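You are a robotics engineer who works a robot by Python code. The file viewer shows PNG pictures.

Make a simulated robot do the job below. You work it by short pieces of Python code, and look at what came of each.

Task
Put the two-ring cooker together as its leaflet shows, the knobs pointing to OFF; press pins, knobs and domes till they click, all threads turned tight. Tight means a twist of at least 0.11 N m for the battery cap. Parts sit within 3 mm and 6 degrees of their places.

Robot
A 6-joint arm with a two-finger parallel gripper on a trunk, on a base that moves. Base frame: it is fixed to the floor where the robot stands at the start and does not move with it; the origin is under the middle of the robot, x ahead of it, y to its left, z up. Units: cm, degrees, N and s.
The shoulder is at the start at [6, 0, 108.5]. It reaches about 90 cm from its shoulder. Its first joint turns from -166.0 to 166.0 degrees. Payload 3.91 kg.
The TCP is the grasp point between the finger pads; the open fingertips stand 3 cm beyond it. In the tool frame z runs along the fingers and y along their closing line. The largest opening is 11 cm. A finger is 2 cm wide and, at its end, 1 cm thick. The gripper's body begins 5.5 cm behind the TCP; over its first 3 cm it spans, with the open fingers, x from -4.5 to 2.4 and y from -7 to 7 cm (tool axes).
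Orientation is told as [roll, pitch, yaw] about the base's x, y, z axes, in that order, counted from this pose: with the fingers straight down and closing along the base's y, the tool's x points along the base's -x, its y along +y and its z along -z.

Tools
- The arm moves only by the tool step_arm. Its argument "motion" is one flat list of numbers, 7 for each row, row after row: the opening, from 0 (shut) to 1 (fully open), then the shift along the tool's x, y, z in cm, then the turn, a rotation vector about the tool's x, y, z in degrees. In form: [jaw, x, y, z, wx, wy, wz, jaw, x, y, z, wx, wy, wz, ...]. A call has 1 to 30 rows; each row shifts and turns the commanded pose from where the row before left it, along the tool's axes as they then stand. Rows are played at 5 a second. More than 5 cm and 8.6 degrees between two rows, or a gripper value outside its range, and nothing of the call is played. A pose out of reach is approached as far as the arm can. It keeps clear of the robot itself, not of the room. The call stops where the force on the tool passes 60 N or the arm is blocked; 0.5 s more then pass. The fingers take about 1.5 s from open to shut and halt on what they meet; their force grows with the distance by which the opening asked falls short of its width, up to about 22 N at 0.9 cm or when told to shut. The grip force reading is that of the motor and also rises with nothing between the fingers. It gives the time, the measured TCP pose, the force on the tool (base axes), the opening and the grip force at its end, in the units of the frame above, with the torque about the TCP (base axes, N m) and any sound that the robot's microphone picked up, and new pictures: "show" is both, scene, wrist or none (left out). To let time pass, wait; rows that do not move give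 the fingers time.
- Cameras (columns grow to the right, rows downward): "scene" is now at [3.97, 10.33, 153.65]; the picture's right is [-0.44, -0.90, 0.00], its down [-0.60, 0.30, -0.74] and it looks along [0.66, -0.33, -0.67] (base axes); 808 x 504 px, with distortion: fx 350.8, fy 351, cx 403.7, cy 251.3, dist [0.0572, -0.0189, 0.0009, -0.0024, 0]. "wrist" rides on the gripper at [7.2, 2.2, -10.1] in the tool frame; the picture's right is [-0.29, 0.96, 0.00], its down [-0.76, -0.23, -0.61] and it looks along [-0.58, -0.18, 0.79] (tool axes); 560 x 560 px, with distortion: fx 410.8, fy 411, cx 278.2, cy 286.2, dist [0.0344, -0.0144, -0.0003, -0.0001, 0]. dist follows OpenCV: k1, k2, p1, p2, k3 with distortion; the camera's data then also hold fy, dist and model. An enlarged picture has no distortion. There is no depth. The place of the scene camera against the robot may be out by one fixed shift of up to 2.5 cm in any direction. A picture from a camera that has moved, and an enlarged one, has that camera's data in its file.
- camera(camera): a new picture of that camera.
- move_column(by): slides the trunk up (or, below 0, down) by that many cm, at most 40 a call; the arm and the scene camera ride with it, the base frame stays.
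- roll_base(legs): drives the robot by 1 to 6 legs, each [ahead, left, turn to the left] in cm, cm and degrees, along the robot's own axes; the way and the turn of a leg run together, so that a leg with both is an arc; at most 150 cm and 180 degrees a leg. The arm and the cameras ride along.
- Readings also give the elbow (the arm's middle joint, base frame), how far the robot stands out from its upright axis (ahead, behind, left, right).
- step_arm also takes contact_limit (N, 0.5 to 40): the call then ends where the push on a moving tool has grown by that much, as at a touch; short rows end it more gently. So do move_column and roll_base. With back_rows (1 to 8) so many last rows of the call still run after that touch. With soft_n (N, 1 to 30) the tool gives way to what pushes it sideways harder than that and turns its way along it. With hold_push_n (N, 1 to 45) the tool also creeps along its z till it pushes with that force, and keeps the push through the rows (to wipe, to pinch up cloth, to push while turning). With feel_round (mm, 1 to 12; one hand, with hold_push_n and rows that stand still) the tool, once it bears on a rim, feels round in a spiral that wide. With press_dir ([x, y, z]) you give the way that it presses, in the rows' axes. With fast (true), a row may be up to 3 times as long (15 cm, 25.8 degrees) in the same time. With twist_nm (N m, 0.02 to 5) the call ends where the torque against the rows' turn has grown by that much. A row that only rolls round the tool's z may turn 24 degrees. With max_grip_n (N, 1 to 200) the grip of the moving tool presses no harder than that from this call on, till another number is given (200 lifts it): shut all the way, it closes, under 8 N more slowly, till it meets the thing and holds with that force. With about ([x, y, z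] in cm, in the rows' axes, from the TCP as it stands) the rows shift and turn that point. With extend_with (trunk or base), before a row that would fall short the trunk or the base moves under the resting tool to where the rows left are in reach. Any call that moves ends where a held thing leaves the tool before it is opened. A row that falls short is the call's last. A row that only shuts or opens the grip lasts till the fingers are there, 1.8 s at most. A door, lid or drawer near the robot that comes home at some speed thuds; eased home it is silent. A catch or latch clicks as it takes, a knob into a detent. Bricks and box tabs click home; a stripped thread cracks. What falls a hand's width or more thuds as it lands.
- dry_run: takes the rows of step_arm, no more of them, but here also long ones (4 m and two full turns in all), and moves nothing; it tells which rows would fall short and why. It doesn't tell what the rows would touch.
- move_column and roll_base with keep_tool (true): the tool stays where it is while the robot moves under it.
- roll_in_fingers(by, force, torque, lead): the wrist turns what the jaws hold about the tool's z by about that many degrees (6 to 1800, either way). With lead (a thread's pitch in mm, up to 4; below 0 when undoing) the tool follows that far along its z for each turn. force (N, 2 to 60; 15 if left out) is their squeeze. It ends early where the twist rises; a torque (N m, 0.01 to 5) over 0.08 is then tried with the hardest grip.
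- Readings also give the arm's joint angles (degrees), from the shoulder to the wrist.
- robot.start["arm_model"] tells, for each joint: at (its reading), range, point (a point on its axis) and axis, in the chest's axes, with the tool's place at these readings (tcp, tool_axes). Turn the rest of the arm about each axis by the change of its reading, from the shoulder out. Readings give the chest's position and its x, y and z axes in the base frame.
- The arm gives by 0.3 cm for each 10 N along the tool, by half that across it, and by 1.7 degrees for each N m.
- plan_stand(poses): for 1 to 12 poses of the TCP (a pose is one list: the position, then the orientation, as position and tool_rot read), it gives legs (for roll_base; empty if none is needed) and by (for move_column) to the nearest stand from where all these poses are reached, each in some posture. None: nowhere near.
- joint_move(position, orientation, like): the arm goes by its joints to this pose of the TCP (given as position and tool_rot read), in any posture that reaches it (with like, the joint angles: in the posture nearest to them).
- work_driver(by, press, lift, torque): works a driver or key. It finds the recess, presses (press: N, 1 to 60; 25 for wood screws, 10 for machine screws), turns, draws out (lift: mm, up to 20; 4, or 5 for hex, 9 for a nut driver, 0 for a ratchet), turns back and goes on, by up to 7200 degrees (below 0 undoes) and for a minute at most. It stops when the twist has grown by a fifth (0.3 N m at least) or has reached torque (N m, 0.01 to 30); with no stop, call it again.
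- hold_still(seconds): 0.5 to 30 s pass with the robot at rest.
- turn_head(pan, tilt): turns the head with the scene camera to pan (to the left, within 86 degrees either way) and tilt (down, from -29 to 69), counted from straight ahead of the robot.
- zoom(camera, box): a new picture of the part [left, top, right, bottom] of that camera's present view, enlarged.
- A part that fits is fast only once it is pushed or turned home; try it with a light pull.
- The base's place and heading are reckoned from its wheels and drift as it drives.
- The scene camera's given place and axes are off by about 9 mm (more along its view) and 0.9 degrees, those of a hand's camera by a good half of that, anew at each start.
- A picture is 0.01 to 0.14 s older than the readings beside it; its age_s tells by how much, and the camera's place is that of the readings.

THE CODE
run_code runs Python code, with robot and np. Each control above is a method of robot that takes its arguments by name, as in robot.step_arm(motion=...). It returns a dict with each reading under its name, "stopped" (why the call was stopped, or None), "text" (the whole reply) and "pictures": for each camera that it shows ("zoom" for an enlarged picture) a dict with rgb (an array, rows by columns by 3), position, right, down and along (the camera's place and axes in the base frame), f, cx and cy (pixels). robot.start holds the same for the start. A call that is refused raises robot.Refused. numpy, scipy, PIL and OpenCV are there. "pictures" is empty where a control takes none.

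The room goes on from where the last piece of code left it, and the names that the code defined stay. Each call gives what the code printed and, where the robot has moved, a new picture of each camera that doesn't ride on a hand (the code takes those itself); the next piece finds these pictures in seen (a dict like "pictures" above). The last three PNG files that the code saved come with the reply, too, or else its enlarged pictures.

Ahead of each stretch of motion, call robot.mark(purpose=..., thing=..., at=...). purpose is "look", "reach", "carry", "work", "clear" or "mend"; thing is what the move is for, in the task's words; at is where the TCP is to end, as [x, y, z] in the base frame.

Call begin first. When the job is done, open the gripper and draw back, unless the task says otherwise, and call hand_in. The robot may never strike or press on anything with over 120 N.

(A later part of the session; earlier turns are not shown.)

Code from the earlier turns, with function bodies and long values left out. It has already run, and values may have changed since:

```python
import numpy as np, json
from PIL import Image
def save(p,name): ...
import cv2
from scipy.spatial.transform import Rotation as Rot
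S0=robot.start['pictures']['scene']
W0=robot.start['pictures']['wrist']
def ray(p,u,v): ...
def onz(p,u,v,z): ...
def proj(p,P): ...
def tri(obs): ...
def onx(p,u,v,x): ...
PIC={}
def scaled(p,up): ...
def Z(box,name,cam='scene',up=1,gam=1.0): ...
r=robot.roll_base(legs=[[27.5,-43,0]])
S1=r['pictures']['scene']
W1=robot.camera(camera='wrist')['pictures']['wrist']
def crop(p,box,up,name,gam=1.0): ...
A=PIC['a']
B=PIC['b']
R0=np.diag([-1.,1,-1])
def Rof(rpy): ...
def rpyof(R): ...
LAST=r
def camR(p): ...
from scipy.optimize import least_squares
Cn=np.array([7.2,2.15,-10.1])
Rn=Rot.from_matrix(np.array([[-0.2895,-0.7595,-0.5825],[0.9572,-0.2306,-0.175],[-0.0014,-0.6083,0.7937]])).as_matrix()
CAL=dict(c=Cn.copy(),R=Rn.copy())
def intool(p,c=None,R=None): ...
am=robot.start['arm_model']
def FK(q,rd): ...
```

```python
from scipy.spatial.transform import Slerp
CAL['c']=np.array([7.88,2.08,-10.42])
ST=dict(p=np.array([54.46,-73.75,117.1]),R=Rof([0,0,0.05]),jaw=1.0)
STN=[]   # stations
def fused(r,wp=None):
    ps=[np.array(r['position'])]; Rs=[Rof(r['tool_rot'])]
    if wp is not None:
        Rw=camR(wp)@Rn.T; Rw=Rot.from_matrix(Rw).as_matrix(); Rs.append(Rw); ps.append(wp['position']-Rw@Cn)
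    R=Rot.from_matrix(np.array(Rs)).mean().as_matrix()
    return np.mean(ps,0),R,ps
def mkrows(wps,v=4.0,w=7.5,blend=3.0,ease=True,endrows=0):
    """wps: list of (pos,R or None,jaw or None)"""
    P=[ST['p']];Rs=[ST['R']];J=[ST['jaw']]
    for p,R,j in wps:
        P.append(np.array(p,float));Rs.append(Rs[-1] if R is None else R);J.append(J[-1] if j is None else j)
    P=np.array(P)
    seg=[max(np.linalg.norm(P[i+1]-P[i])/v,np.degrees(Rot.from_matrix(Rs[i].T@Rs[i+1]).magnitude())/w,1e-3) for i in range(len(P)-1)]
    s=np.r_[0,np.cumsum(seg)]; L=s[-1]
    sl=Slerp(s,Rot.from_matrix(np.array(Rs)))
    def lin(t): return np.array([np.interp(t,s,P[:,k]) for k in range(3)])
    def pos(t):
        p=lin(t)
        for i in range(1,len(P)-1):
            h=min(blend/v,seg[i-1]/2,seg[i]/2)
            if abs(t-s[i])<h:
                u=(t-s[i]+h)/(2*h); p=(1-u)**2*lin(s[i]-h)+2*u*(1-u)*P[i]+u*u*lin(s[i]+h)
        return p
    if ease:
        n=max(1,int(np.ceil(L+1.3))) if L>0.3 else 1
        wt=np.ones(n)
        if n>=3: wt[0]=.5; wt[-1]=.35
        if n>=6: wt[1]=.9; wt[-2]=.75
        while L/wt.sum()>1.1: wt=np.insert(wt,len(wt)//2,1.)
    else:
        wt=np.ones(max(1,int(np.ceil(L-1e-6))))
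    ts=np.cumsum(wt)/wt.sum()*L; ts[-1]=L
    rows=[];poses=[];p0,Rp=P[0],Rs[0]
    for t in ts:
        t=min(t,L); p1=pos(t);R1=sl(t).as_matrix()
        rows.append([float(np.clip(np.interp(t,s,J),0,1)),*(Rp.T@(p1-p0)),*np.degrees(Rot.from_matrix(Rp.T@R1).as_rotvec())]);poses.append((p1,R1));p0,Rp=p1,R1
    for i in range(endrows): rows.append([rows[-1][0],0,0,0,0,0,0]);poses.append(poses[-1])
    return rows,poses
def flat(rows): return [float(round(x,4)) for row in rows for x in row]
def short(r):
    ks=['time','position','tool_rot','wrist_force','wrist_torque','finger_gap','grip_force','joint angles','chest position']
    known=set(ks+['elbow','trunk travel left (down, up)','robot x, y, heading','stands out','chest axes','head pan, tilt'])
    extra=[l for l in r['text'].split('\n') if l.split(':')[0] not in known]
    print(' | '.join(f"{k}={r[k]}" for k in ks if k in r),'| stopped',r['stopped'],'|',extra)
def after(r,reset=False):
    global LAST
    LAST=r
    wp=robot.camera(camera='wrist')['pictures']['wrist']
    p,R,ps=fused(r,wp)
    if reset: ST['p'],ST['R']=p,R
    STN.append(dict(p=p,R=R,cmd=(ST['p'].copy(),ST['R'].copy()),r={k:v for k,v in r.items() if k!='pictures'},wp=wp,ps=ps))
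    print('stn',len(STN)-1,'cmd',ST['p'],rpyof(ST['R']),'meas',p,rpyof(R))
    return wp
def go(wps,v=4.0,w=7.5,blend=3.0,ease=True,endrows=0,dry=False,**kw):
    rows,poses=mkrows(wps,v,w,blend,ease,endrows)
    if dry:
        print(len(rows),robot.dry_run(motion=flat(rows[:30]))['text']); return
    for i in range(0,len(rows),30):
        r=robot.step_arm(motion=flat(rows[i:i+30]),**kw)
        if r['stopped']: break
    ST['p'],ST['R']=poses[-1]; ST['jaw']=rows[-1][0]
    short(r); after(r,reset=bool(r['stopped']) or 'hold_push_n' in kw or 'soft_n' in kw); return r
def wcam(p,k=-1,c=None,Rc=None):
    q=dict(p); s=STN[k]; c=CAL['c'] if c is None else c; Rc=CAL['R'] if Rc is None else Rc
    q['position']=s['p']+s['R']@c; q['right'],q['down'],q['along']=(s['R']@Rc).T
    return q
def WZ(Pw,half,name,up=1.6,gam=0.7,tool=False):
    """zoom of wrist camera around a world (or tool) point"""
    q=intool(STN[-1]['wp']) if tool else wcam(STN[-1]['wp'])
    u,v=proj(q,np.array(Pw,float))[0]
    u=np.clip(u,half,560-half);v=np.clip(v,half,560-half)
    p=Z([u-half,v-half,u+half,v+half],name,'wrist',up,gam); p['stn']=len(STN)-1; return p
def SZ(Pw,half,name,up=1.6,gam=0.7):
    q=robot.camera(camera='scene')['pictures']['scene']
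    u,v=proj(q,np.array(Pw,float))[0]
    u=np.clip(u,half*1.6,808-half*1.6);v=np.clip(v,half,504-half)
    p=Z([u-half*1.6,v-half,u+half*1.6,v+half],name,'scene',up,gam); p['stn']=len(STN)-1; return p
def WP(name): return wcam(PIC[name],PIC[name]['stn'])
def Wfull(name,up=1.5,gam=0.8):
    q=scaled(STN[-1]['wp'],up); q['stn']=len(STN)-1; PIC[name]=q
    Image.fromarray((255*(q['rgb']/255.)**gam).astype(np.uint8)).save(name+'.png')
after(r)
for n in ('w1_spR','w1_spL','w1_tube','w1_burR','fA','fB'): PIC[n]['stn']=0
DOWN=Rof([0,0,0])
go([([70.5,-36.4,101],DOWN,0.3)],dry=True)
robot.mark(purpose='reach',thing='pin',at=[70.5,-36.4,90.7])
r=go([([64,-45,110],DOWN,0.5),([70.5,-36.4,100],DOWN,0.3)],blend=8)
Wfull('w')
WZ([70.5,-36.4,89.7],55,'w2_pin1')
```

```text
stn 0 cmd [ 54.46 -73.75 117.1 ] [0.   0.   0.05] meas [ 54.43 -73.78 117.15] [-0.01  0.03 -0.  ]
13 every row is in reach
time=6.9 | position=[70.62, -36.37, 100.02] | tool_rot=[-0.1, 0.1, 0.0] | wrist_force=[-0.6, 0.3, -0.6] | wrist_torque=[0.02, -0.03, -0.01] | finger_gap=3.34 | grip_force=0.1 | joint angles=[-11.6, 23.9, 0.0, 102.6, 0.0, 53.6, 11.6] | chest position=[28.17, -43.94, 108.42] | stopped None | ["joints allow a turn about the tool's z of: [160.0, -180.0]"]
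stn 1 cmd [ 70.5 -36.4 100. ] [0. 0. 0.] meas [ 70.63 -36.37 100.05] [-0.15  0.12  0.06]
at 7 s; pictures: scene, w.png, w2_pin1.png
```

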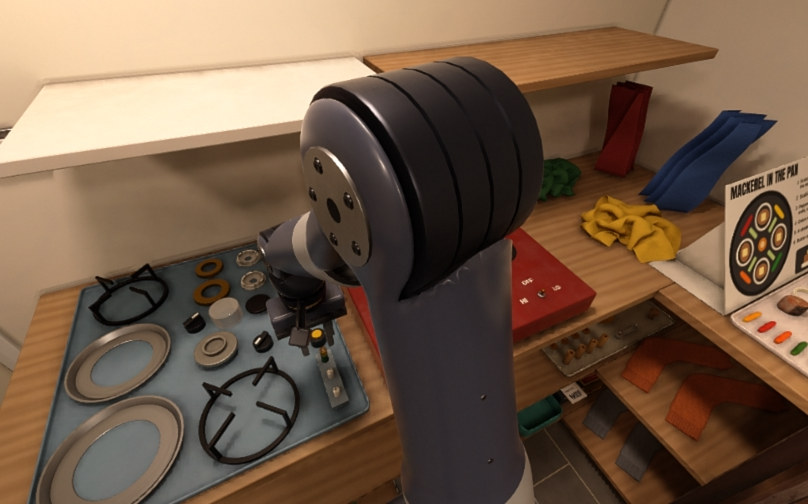

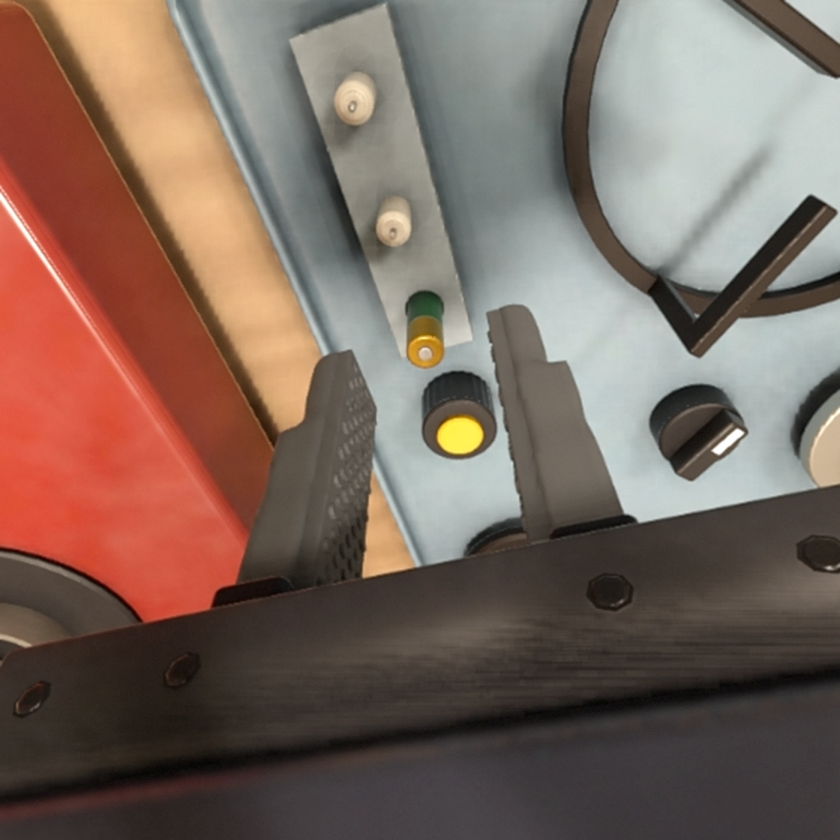

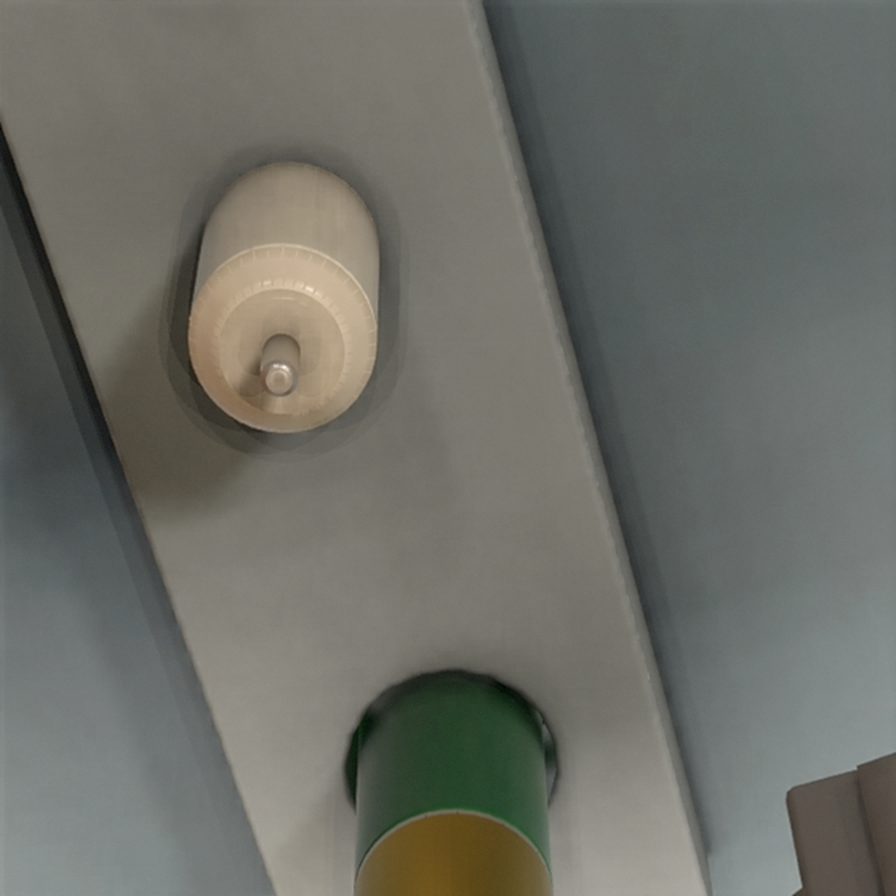

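```python
p=Z([175,0,295,120],'w2_pin2','wrist',1.7,0.7);p['stn']=1
p=Z([205,190,365,350],'w2_f','wrist',1.9,0.7);p['stn']=1
p=Z([230,200,390,370],'s2_hand','scene',1.6,0.6)
```

```text
at 7 s; pictures: w2_pin2.png, w2_f.png, s2_hand.png
```

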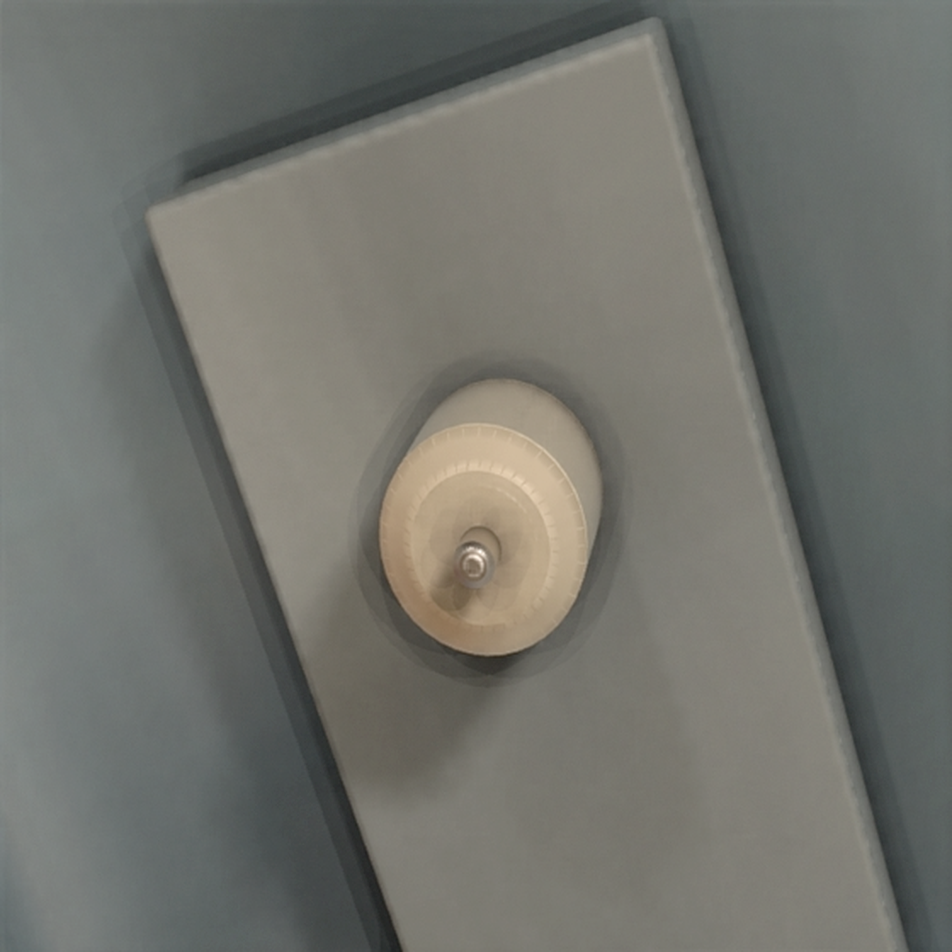

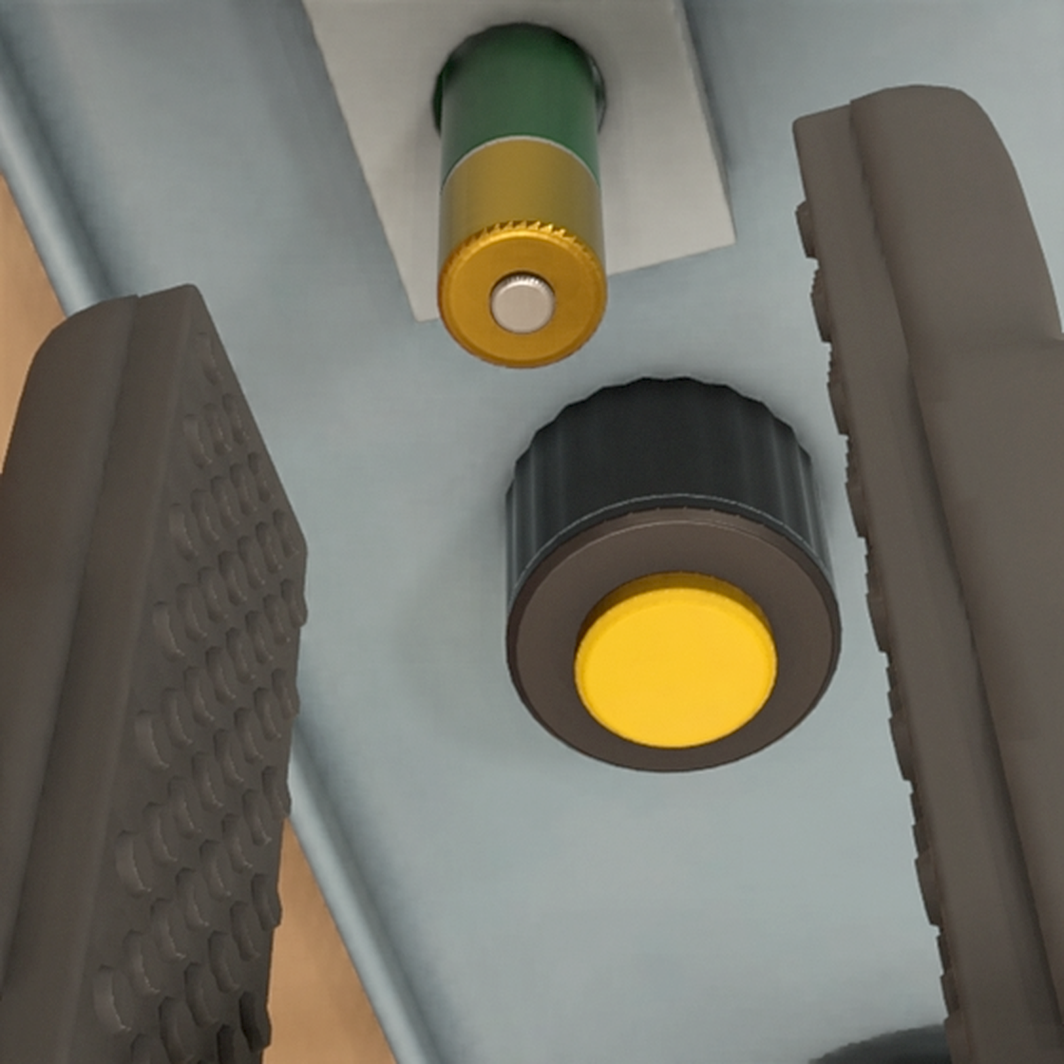

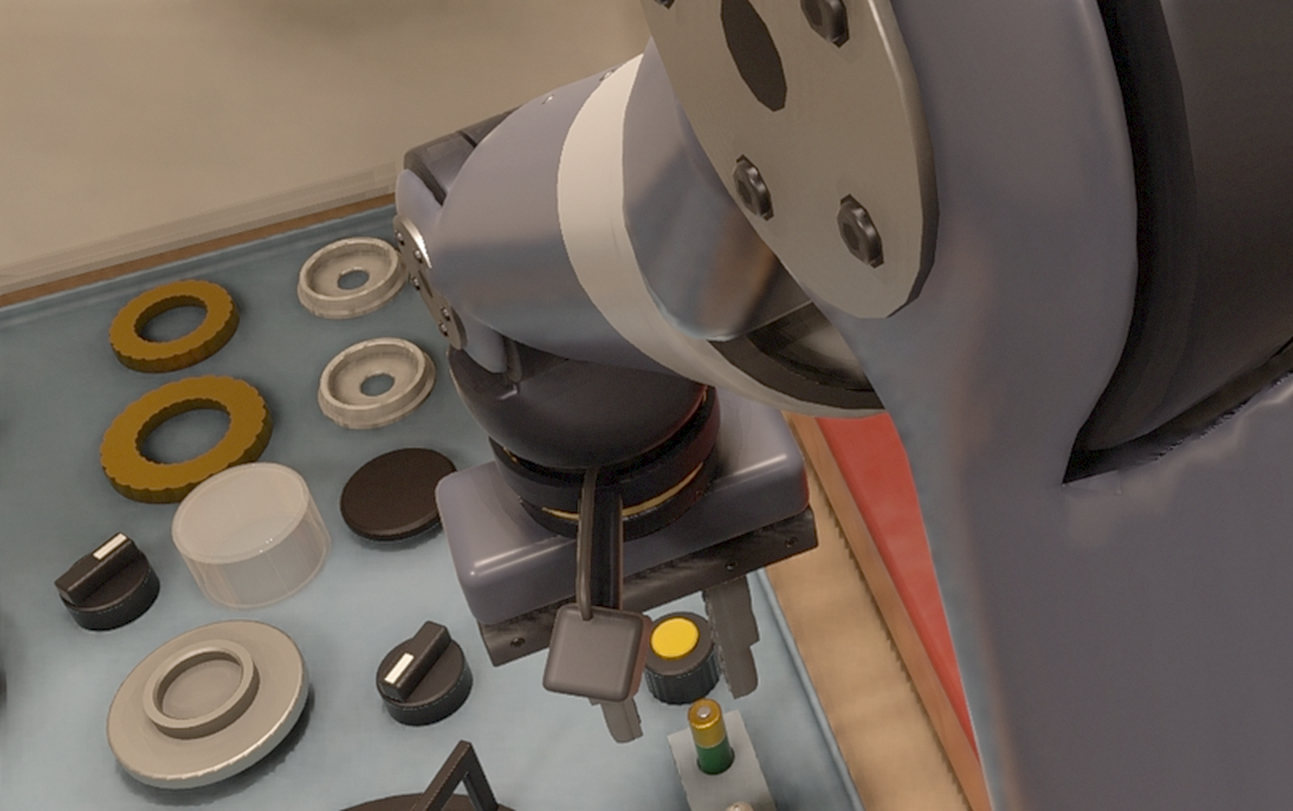

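```python
S2=robot.camera(camera='scene')['pictures']['scene']
print(S2['position'],S1['position'],np.degrees(Rot.from_matrix(camR(S1).T@camR(S2)).as_rotvec()))
p=Z([505,265,585,320],'s2_spR','scene',1.6,0.8)
```

```text
[ 32.13 -33.56 153.65] [ 32.05 -33.63 153.65] [-0.02  0.02 -0.02]
at 7 s; pictures: s2_spR.png
```

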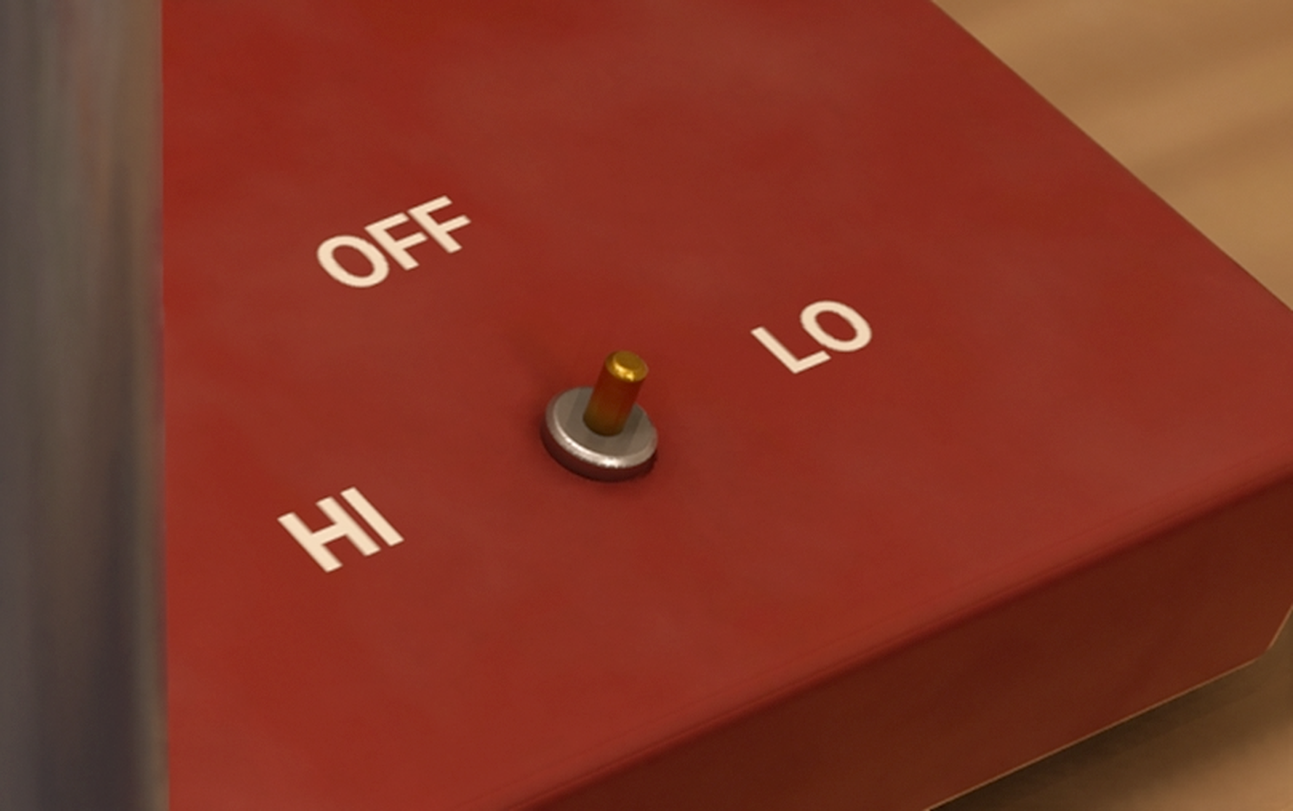

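```python
def ndir(p,u,v):
    if 'dist' in p and p['dist'] is not None:
        K=np.array([[p['f'],0,p['cx']],[0,p.get('fy',p['f']),p['cy']],[0,0,1.]])
        return cv2.undistortPoints(np.array([[[u,v]]],float),K,np.array(p['dist'],float))[0,0]
    return np.array([(u-p['cx'])/p['f'],(v-p['cy'])/p['f']])
OBS=[] # (cam, stn, landmark, xy, sigma)
def ow(pic,lm,u,v,s=2.5): p=PIC[pic]; OBS.append(('w',p['stn'],lm,ndir(p,u,v),s/p['f']))
def osn(pic,lm,u,v,s=2.0,stn=-1): p=PIC[pic]; OBS.append(('s',stn,lm,ndir(p,u,v),s/p['f']))
FOBS=[] # finger corners: (side, xside, gap, xy, sigma)
def of(pic,side,xs,gap,u,v,s=5): p=PIC[pic]; FOBS.append((side,xs,gap,ndir(p,u,v),s/p['f']))
ow('w1_spL','spL',454,438);ow('w1_spR','spR',374,455);ow('w1_tube','tube',426,515);ow('w1_burR','burR',418,495,4);ow('w1_tube','Ign',556,53,4)
ow('w1_spR','FR',439,734,4);ow('w1_spR','LR',126,502,4)
ow('w2_pin1','pin1',279,378);ow('w2_pin2','pin2',474,566);ow('w2_f','bat',523,303);ow('w2_f','btn',676,667,4)
ow('w2_pin2','bNR',148,213,4);ow('w2_pin2','bNL',652,36,4);ow('w2_f','bFR',415,322,4);ow('w2_f','bFL',736,243,4)
osn('s1_front','spL',350,570);osn('s1_front','tube',906,286);osn('s1_bur','burR',1028,221);osn('s1_front','Ign',880,573,3)
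osn('s2_spR','spR',627,364);osn('s2_spR','FR',449,197,3);osn('s2_spR','LR',751,331,3)
for lm,uv in dict(pin1=(596,424),pin2=(651,579),bat=(537,252),btn=(484,119),bNL=(621,747),bNR=(762,684),bFL=(471,296),bFR=(598,248)).items(): osn('s1_blk',lm,*uv)
of('fA',-1,1,11,520,148);of('fA',-1,-1,11,707,455);of('fB',1,1,11,205,192);of('fB',1,-1,11,233,590,8)
of('w2_f',-1,1,3.32,195,284);of('w2_f',-1,-1,3.32,308,552);of('w2_f',1,1,3.32,792,121)
LEVEL=[['spL','spR'],['pin1','pin2'],['bNR','bNL','bFR','bFL'],['Ign','FR','LR']]
SAME_XY=[]; TOOLLM={}; ZFIX={}
Sp=(S1['position']+S2['position'])/2; SR=Rot.from_matrix(np.array([camR(S1),camR(S2)])).mean().as_matrix()
LM={}
def BA(verbose=True):
    lms=sorted({o[2] for o in OBS}); stns=sorted({o[1] for o in OBS if o[1]>=0})
    li={l:i for i,l in enumerate(lms)}; si={s:i for i,s in enumerate(stns)}
    for l in lms:
        if l not in LM:
            A=np.zeros((3,3));b=np.zeros(3)
            for c,s,l2,xy,sg in OBS:
                if l2!=l: continue
                o,R=(STN[s]['p']+STN[s]['R']@CAL['c'],STN[s]['R']@CAL['R']) if c=='w' else (Sp,SR)
                d=R@np.r_[xy,1];d/=np.linalg.norm(d);M=np.eye(3)-np.outer(d,d);A+=M;b+=M@o
            A+=1e-4*np.diag([0,0,1]);b+=1e-4*np.array([0,0,90])
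            LM[l]=np.linalg.solve(A,b)
    nl=len(lms)
    x0=np.r_[CAL['c'],np.zeros(3),np.zeros(6),0.95,0.05,np.concatenate([LM[l] for l in lms]),np.zeros(6*len(stns))]
    def unpack(x):
        c=x[:3];Rc=Rn@Rot.from_rotvec(np.radians(x[3:6])).as_matrix()
        sp=Sp+x[6:9];sR=SR@Rot.from_rotvec(np.radians(x[9:12])).as_matrix()
        L=x[14:14+3*nl].reshape(-1,3);D=x[14+3*nl:].reshape(-1,6)
        return c,Rc,sp,sR,L,D
    def res(x):
        c,Rc,sp,sR,L,D=unpack(x); out=[]
        DR=Rot.from_rotvec(np.radians(D[:,3:])).as_matrix()
        for cam,s,l,xy,sg in OBS:
            X=L[li[l]]
            if s>=0: Pt=STN[s]['p']+D[si[s],:3];Rt=DR[si[s]]@STN[s]['R']
            if cam=='w': v=Rc.T@(Rt.T@(X-Pt)-c)
            else: v=sR.T@(X-sp)
            out+=list((v[:2]/v[2]-xy)/sg)
        for side,xs,gap,xy,sg in FOBS:
            v=Rc.T@(np.array([xs*x[12],side*(gap/2+x[13]),3.0])-c); out+=list((v[:2]/v[2]-xy)/sg)
        out+=list((c-Cn)/0.5)+list(x[3:6]/0.5)+list(x[6:9]/1.5)+list(x[9:12]/0.9)+[(x[12]-.97)/.05,(x[13]-.04)/.05]
        out+=list(D[:,:3].ravel()/0.06)+list(D[:,3:].ravel()/0.07)
        for g in LEVEL:
            g=[l for l in g if l in li]
            for l in g[1:]: out.append((L[li[l],2]-L[li[g[0]],2])/0.015)
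        for a,b_ in SAME_XY: out+=list((L[li[a],:2]-L[li[b_],:2])/0.02)
        for l,(z,sg) in ZFIX.items(): out.append((L[li[l],2]-z)/sg)
        return np.array(out)
    s=least_squares(res,x0,loss='soft_l1',f_scale=2.)
    c,Rc,sp,sR,L,D=unpack(s.x); cov=np.linalg.pinv(s.jac.T@s.jac); sd=np.sqrt(np.diag(cov))
    CAL.update(c=c,R=Rc,sp=sp,sR=sR)
    for l in lms: LM[l]=L[li[l]].copy()
    CAL['D']={k:D[si[k]] for k in stns}
    if verbose:
        print('wrist c',c,'+-',sd[:3],'rot',s.x[3:6],'+-',sd[3:6]); print('scene',s.x[6:12],'+-',sd[6:12],'finger',s.x[12:14],'rms',np.sqrt(np.mean(s.fun**2)))
        for l in lms: print(l,LM[l],sd[14+3*li[l]:17+3*li[l]])
        for i,o in enumerate(OBS):
            if np.abs(s.fun[2*i:2*i+2]).max()>2: print('  resid',o[:3],s.fun[2*i:2*i+2])
        print('finger res',s.fun[2*len(OBS):2*len(OBS)+2*len(FOBS)])
        print({k:v for k,v in CAL['D'].items()})
def SP(name):
    q=dict(PIC[name] if isinstance(name,str) else name); q['position']=CAL['sp']; q['right'],q['down'],q['along']=CAL['sR'].T; return q
BA()
```

```text
wrist c [  7.94   2.1  -10.48] +- [0.09 0.1  0.08] rot [ 0.01 -0.07  0.1 ] +- [0.31 0.34 0.12]
scene [ 0.16  0.34 -1.84  0.53  0.89 -0.27] +- [0.37 0.52 0.47 0.41 0.37 0.14] finger [0.96 0.06] rms 0.9250139598071354
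FR [ 69.07 -85.66  93.4 ] [0.24 0.28 0.32]
Ign [ 61.58 -68.81  93.4 ] [0.2  0.13 0.32]
LR [ 64.84 -87.87  93.4 ] [0.22 0.29 0.32]
bFL [ 75.59 -35.75  87.64] [0.15 0.09 0.22]
bFR [ 75.53 -38.9   87.64] [0.16 0.09 0.22]
bNL [ 63.65 -35.57  87.64] [0.1  0.08 0.22]
bNR [ 63.61 -38.72  87.64] [0.1  0.08 0.22]
bat [ 73.63 -37.29  91.19] [0.29 0.1  0.51]
btn [ 79.68 -37.42  88.54] [0.71 0.14 0.93]
burR [ 80.61 -84.52  95.03] [0.29 0.28 0.29]
pin1 [ 69.58 -37.23  90.12] [0.12 0.08 0.25]
pin2 [ 65.6  -37.18  90.12] [0.09 0.08 0.25]
spL [ 64.78 -58.59  94.97] [0.19 0.11 0.28]
spR [ 64.25 -84.23  94.97] [0.2  0.24 0.28]
tube [ 64.59 -71.18  96.9 ] [0.2  0.13 0.28]
  resid ('w', 0, 'Ign') [-1.02 -3.05]
  resid ('s', -1, 'Ign') [-2.9  -7.88]
finger res [-0.1  -0.01 -0.11  0.4  -0.16  0.14  0.37  0.23  0.19 -0.21  0.08 -0.68
 -0.1  -0.04]
{0: array([ 0.  , -0.  ,  0.  , -0.  , -0.  ,  0.02]), 1: array([-0.  ,  0.  , -0.  ,  0.  ,  0.  , -0.01])}
at 7 s; pictures: none, as the robot has not moved
```

```python
OBS[:]=[o for o in OBS if o[2]!='Ign']
BA(False); print(LM['pin1'],LM['bNR'])
x,y=LM['pin1'][:2]
r=go([([x,y,95],DOWN,0.25),([x,y,91.25],DOWN,0.25)],v=2.5)
WZ(LM['pin1'],70,'w3_pin1'); WZ(LM['pin2']+[-0.7,0,-1],75,'w3_pin2'); Wfull('w3')
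```

```text
[ 69.62 -37.25  89.94] [ 63.6  -38.75  87.47]
time=8.3 | position=[69.59, -37.22, 91.27] | tool_rot=[-0.2, 0.2, 0.1] | wrist_force=[0.5, -0.2, 0.3] | wrist_torque=[0.03, -0.01, -0.01] | finger_gap=2.78 | grip_force=0.1 | joint angles=[-10.7, 34.3, 0.0, 108.2, -0.2, 37.8, 10.9] | chest position=[28.18, -43.94, 108.43] | stopped None | ["joints allow a turn about the tool's z of: [160.0, -180.0]"]
stn 2 cmd [ 69.62 -37.25  91.25] [0. 0. 0.] meas [ 69.62 -37.19  91.27] [-0.19  0.23  0.05]
at 8 s; pictures: scene, w3_pin1.png, w3_pin2.png, w3.png
```

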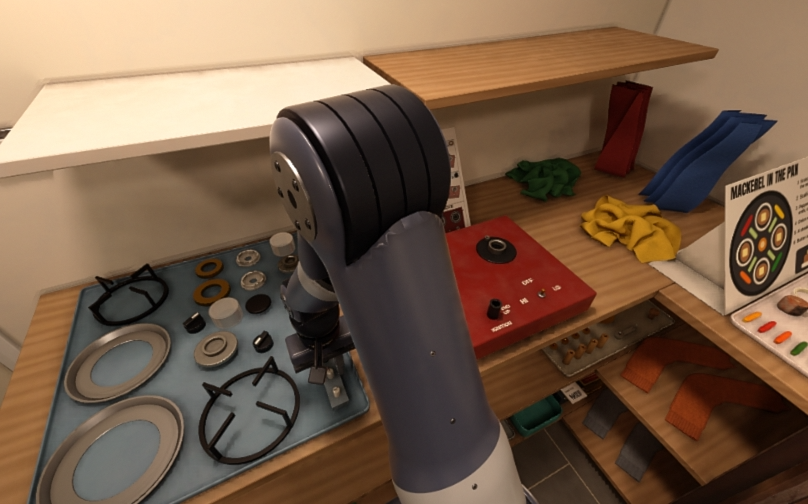

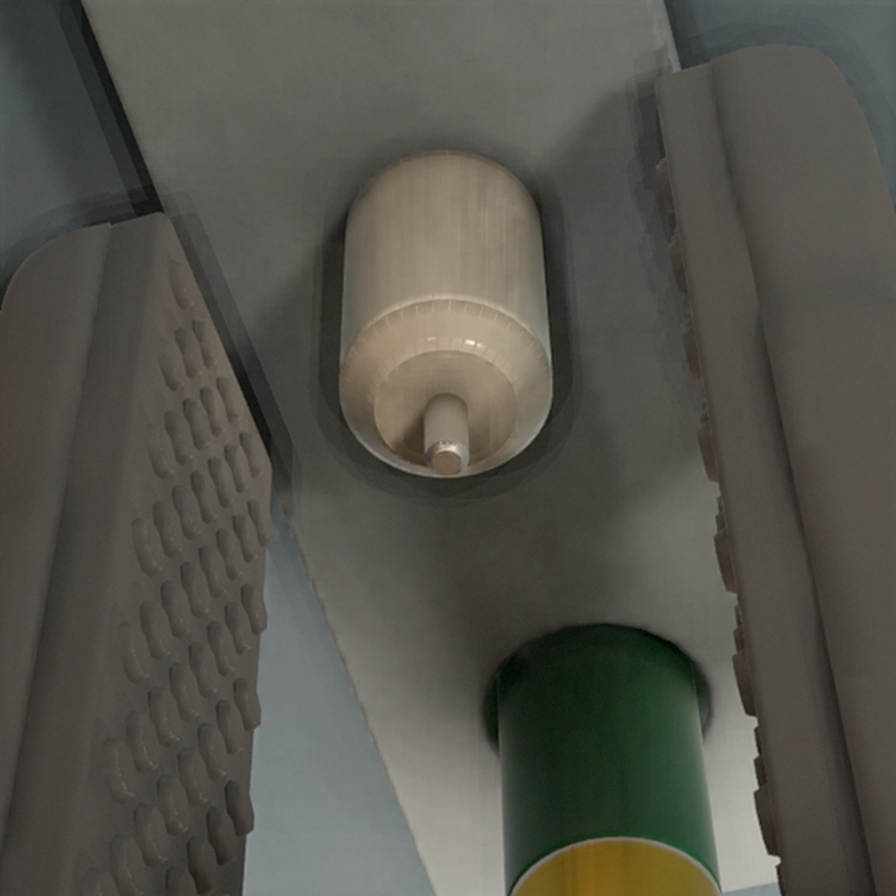

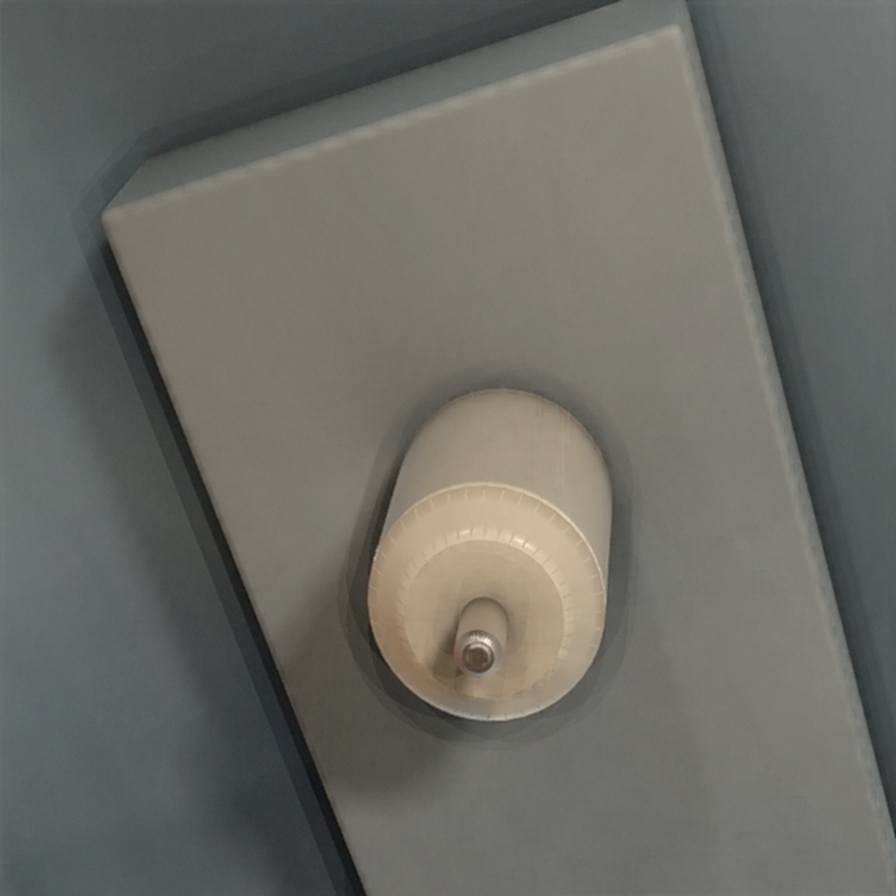

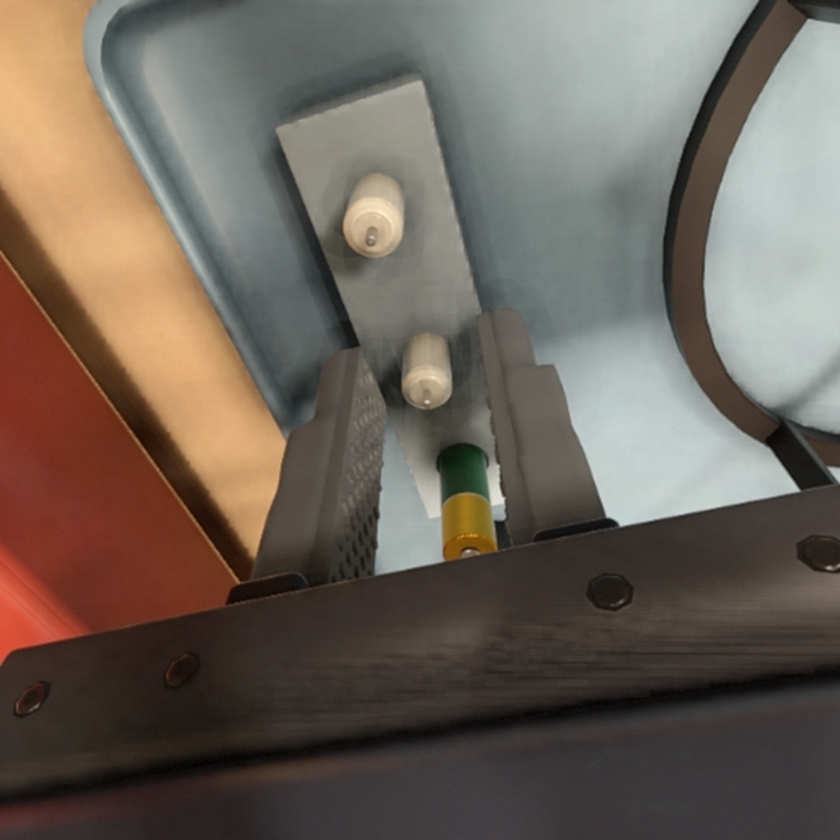

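```python
ow('w3_pin1','pin1',447,461);ow('w3_pin2','pin2',478,656);ow('w3_pin2','bNR',104,214,4);ow('w3_pin2','bNL',679,26,4)
of('w3_pin1',-1,1,2.76,165,212);of('w3_pin1',-1,-1,2.76,273,470);of('w3_pin1',1,1,2.76,655,75)
BA()
def circ(q,pts,z):
    X=np.array([onz(q,u,v,z)[:2] for u,v in pts])
    A=np.c_[2*X,np.ones(len(X))]; s=np.linalg.lstsq(A,(X**2).sum(1),rcond=None)[0]; c=s[:2]; rad=np.sqrt(s[2]+c@c)
    return np.r_[c,z],rad,np.abs(np.linalg.norm(X-c,axis=1)-rad).max()
def circ_axis(q,pts,xy):
    """height and radius of a level circle whose axis is known"""
    f=lambda x: [np.linalg.norm(onz(q,u,v,x[0])[:2]-xy)-x[1] for u,v in pts]
    o,d=ray(q,*np.mean(pts,0)); t=((np.array(xy)-o[:2])@d[:2])/(d[:2]@d[:2])
    s=least_squares(f,[o[2]+t*d[2],1.]); return s.x,np.abs(s.fun).max()
def WPD(name):
    k=PIC[name]['stn']; q=dict(PIC[name]); D=CAL['D'].get(k,np.zeros(6)); Pt=STN[k]['p']+D[:3];Rt=Rot.from_rotvec(np.radians(D[3:])).as_matrix()@STN[k]['R']
    q['position']=Pt+Rt@CAL['c']; q['right'],q['down'],q['along']=(Rt@CAL['R']).T; return q
q=WPD('w3_pin1')
print('shoulder',circ_axis(q,[(339,385),(552,380),(445,297),(445,478),(370,322),(520,448)],LM['pin1'][:2]))
print('bottom',circ_axis(q,[(346,225),(447,151),(542,220),(380,175),(512,175)],LM['pin1'][:2]))
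print('pin in tool',onz(intool(PIC['w3_pin1']),447,461,STN[2]['p'][2]-LM['pin1'][2]))
```

```text
wrist c [  7.96   2.1  -10.53] +- [0.07 0.08 0.07] rot [ 0.03 -0.06  0.13] +- [0.23 0.29 0.11]
scene [ 0.04 -0.08 -1.47  0.33  0.61 -0.2 ] +- [0.33 0.49 0.43 0.37 0.34 0.14] finger [0.97 0.08] rms 0.2961335762970848
FR [ 69.01 -85.64  93.47] [0.22 0.26 0.31]
LR [ 64.78 -87.85  93.47] [0.2  0.27 0.31]
bFL [ 75.61 -35.74  87.62] [0.12 0.06 0.16]
bFR [ 75.54 -38.91  87.62] [0.12 0.06 0.16]
bNL [ 63.62 -35.58  87.62] [0.06 0.05 0.16]
bNR [ 63.58 -38.74  87.62] [0.06 0.06 0.16]
bat [ 73.61 -37.3   91.24] [0.26 0.08 0.44]
btn [ 79.42 -37.38  88.89] [0.63 0.11 0.84]
burR [ 80.55 -84.5   95.08] [0.28 0.26 0.28]
pin1 [ 69.56 -37.24  90.13] [0.08 0.05 0.15]
pin2 [ 65.57 -37.19  90.13] [0.06 0.05 0.15]
spL [ 64.69 -58.63  95.16] [0.16 0.1  0.26]
spR [ 64.13 -84.16  95.16] [0.18 0.22 0.26]
tube [ 64.46 -71.17  97.12] [0.17 0.12 0.26]
finger res [-0.12  0.01 -0.05  0.54 -0.23 -0.14  0.36  0.15 -0.25 -0.16 -0.27 -0.54
  0.35 -0.3   0.64 -0.16  0.23 -0.23 -0.47  0.81]
{0: array([ 0.01,  0.  ,  0.  ,  0.  , -0.  , -0.  ]), 1: array([-0.01, -0.01,  0.02,  0.  ,  0.  ,  0.  ]), 2: array([-0.  ,  0.01, -0.02,  0.  , -0.  , -0.01])}
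shoulder (array([89.43,  0.6 ]), np.float64(0.012188741227241673))
bottom (array([87.79,  0.61]), np.float64(0.016019992058419974))
pin in tool [ 0.04 -0.06  1.14]
at 8 s; pictures: none, as the robot has not moved
```

```python
def SPc(p):
    q=dict(p); q['position']=p['position']+(CAL['sp']-Sp); q['right'],q['down'],q['along']=(camR(p)@SR.T@CAL['sR']).T; return q
A=crop(S0,[440,5,540,65],10,'a');B=crop(S1,[350,45,450,125],10,'b')
print('wood bottom',tri([(SPc(A),733,458),(SPc(B),742,655)]),'white',tri([(SPc(A),670,464),(SPc(B),633,675)]),'back',tri([(SPc(A),135,168),(SPc(B),133,120)]))
q=SP('s1_bur')
print('collar L',circ(q,[(189,476),(370,478),(277,410),(280,540),(215,429),(345,522)],95.08))
print('collar R',circ(q,[(958,218),(1098,226),(1022,177),(1033,266)],95.08))
print('disc L',circ(q,[(74,515),(484,515),(280,673),(130,625),(430,625)],93.5))
print('disc R',circ(q,[(856,243),(1183,285),(1040,376),(920,335),(1140,352)],93.5))
for z in (94.4,94.7): print(z,onz(q,205,378,z),onz(q,945,159,z))
c=onz(q,205,378,94.6); print('socket L foot',circ_axis(q,[(186,398),(206,411),(226,398)],c[:2]),circ_axis(q,[(183,378),(228,378),(205,362),(205,394)],c[:2]))
import os
for f in ('a.png','b.png'): os.remove(f)
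```

```text
wood bottom (array([ 89.56, -67.01, 127.63]), [0.14, 0.14]) white (array([ 89.25, -64.54, 127.78]), [0.12, 0.12]) back (array([121.93, -67.92, 129.35]), [0.0, 0.0])
collar L (array([ 81.03, -59.  ,  95.08]), np.float64(2.517972409035915), np.float64(0.02349911656345549))
collar R (array([ 80.58, -84.51,  95.08]), np.float64(2.117083977463848), np.float64(0.013866557571512228))
disc L (array([ 80.98, -58.97,  93.5 ]), np.float64(5.774958933441374), np.float64(0.011065838165015052))
disc R (array([ 80.43, -84.41,  93.5 ]), np.float64(4.977545822464778), np.float64(0.09042812299686354))
94.4 [ 86.03 -59.08  94.4 ] [ 84.74 -84.61  94.4 ]
94.7 [ 85.75 -58.94  94.7 ] [ 84.47 -84.35  94.7 ]
socket L foot (array([93.83,  0.59]), np.float64(0.025313636765723402)) (array([94.6 ,  0.66]), np.float64(0.021499872437331535))
at 8 s; pictures: none, as the robot has not moved
```

```python
def grip(j=0.0,**kw):
    r=robot.step_arm(motion=[j,0,0,0,0,0,0],**kw); ST['jaw']=j; short(r); return r
r=grip(0)
robot.mark(purpose='carry',thing='pin',at=[85.85,-59,98.2])
p0=ST['p'].copy()
r=go([(p0+[0,0,3],DOWN,0),(p0+[1,-1,8.5],DOWN,0),([80,-51.5,100.6],DOWN,0),([85.85,-59,100.2],DOWN,0)],v=3.5,blend=3)
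Wfull('w4'); WZ([0,0,4.6],70,'w4_z',tool=True)
```

```text
time=9.1 | position=[69.54, -37.15, 91.38] | tool_rot=[-0.2, 0.2, 0.1] | wrist_force=[0.3, 0.7, 0.1] | wrist_torque=[-0.05, -0.03, 0.02] | finger_gap=1.08 | grip_force=22.1 | joint angles=[-10.7, 34.2, 0.0, 108.1, -0.2, 37.9, 10.9] | chest position=[28.18, -43.94, 108.42] | stopped None | ['mean force: [-0.31, 0.12, 0.33]', "joints allow a turn about the tool's z of: [160.0, -180.0]"]
time=12.6 | position=[85.9, -58.86, 100.19] | tool_rot=[-0.2, 0.3, 0.1] | wrist_force=[0.2, 0.7, 0.5] | wrist_torque=[0.01, 0.01, 0.01] | finger_gap=1.08 | grip_force=22.2 | joint angles=[16.2, 45.5, 0.0, 66.5, -0.2, 68.2, -16.1] | chest position=[28.19, -44.08, 108.5] | stopped None | ["joints allow a turn about the tool's z of: [180.0, -150.0]"]
stn 3 cmd [ 85.85 -59.   100.2 ] [0. 0. 0.] meas [ 85.93 -58.87 100.25] [-0.22  0.3   0.1 ]
at 13 s; pictures: scene, w4.png, w4_z.png
```

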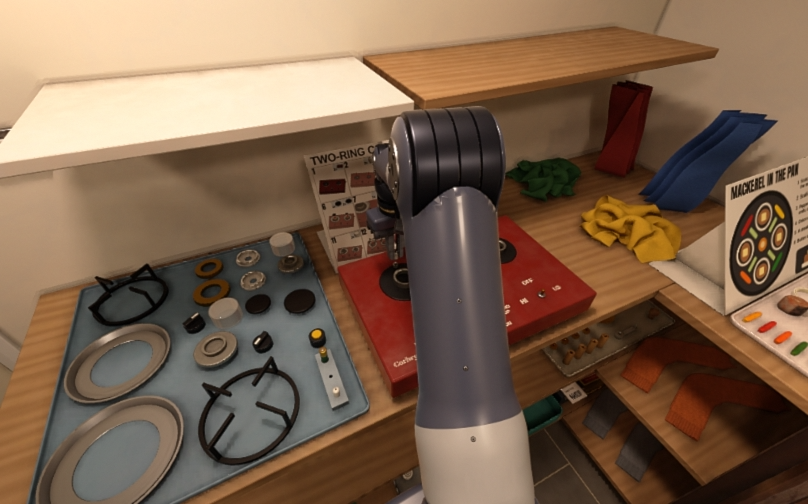

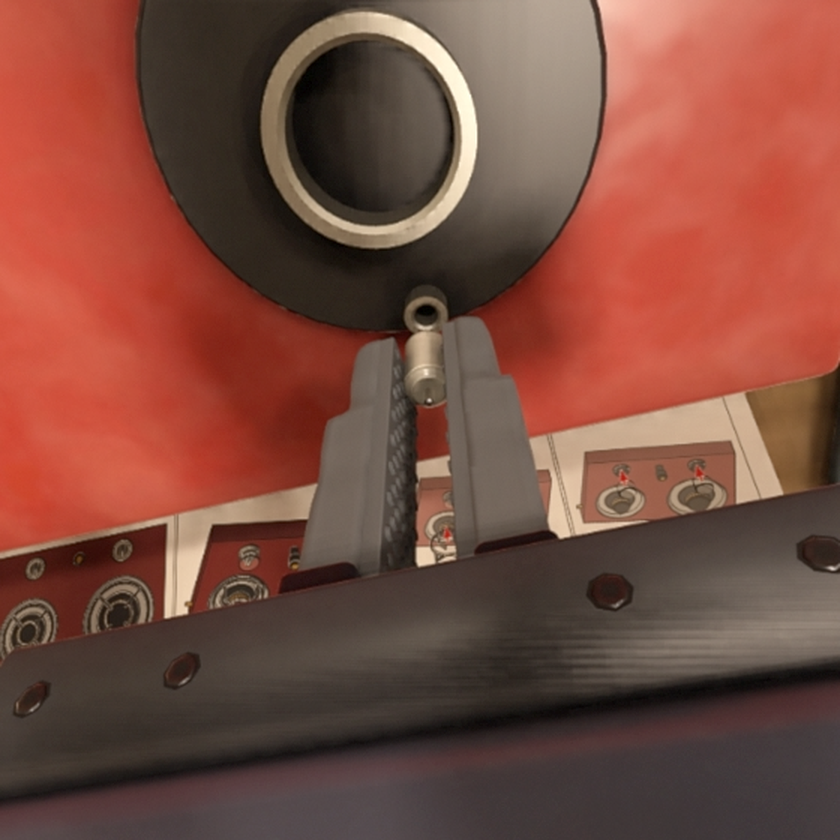

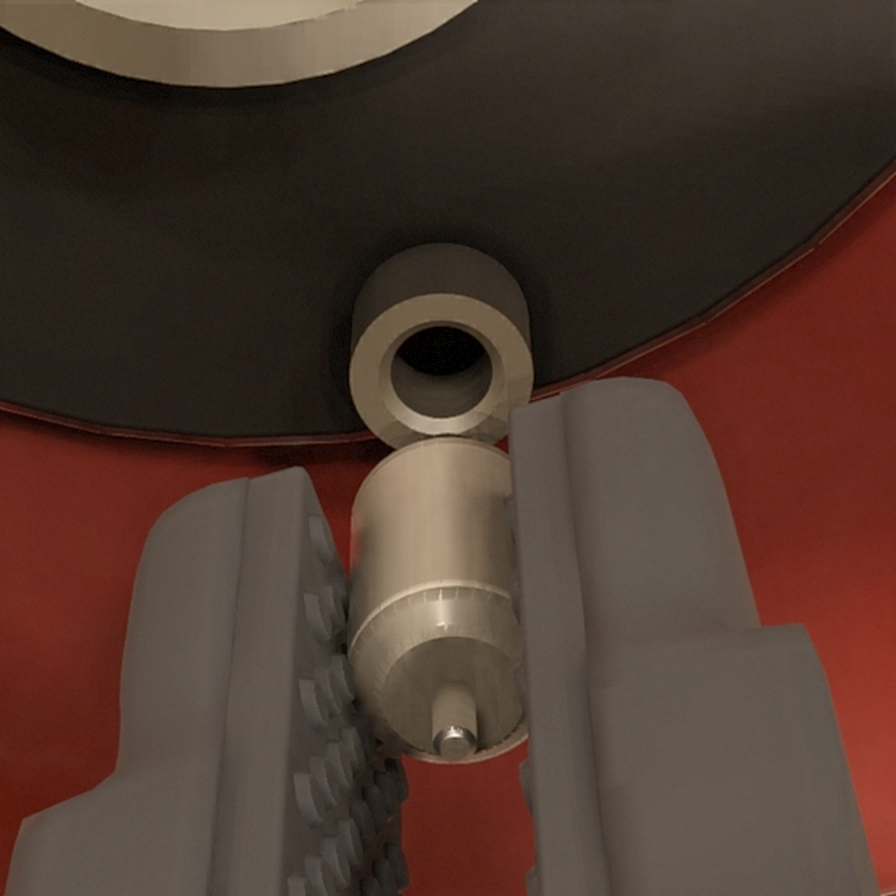

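```python
p=Z([160,0,335,175],'w4_col','wrist',1.6,0.7);p['stn']=3
p=Z([375,240,425,290],'s4','scene',1.5,0.6);p['stn']=3
p=Z([355,130,435,200],'s4w','scene',1.2,0.6)
```

```text
at 13 s; pictures: w4_col.png, s4.png, s4w.png
```

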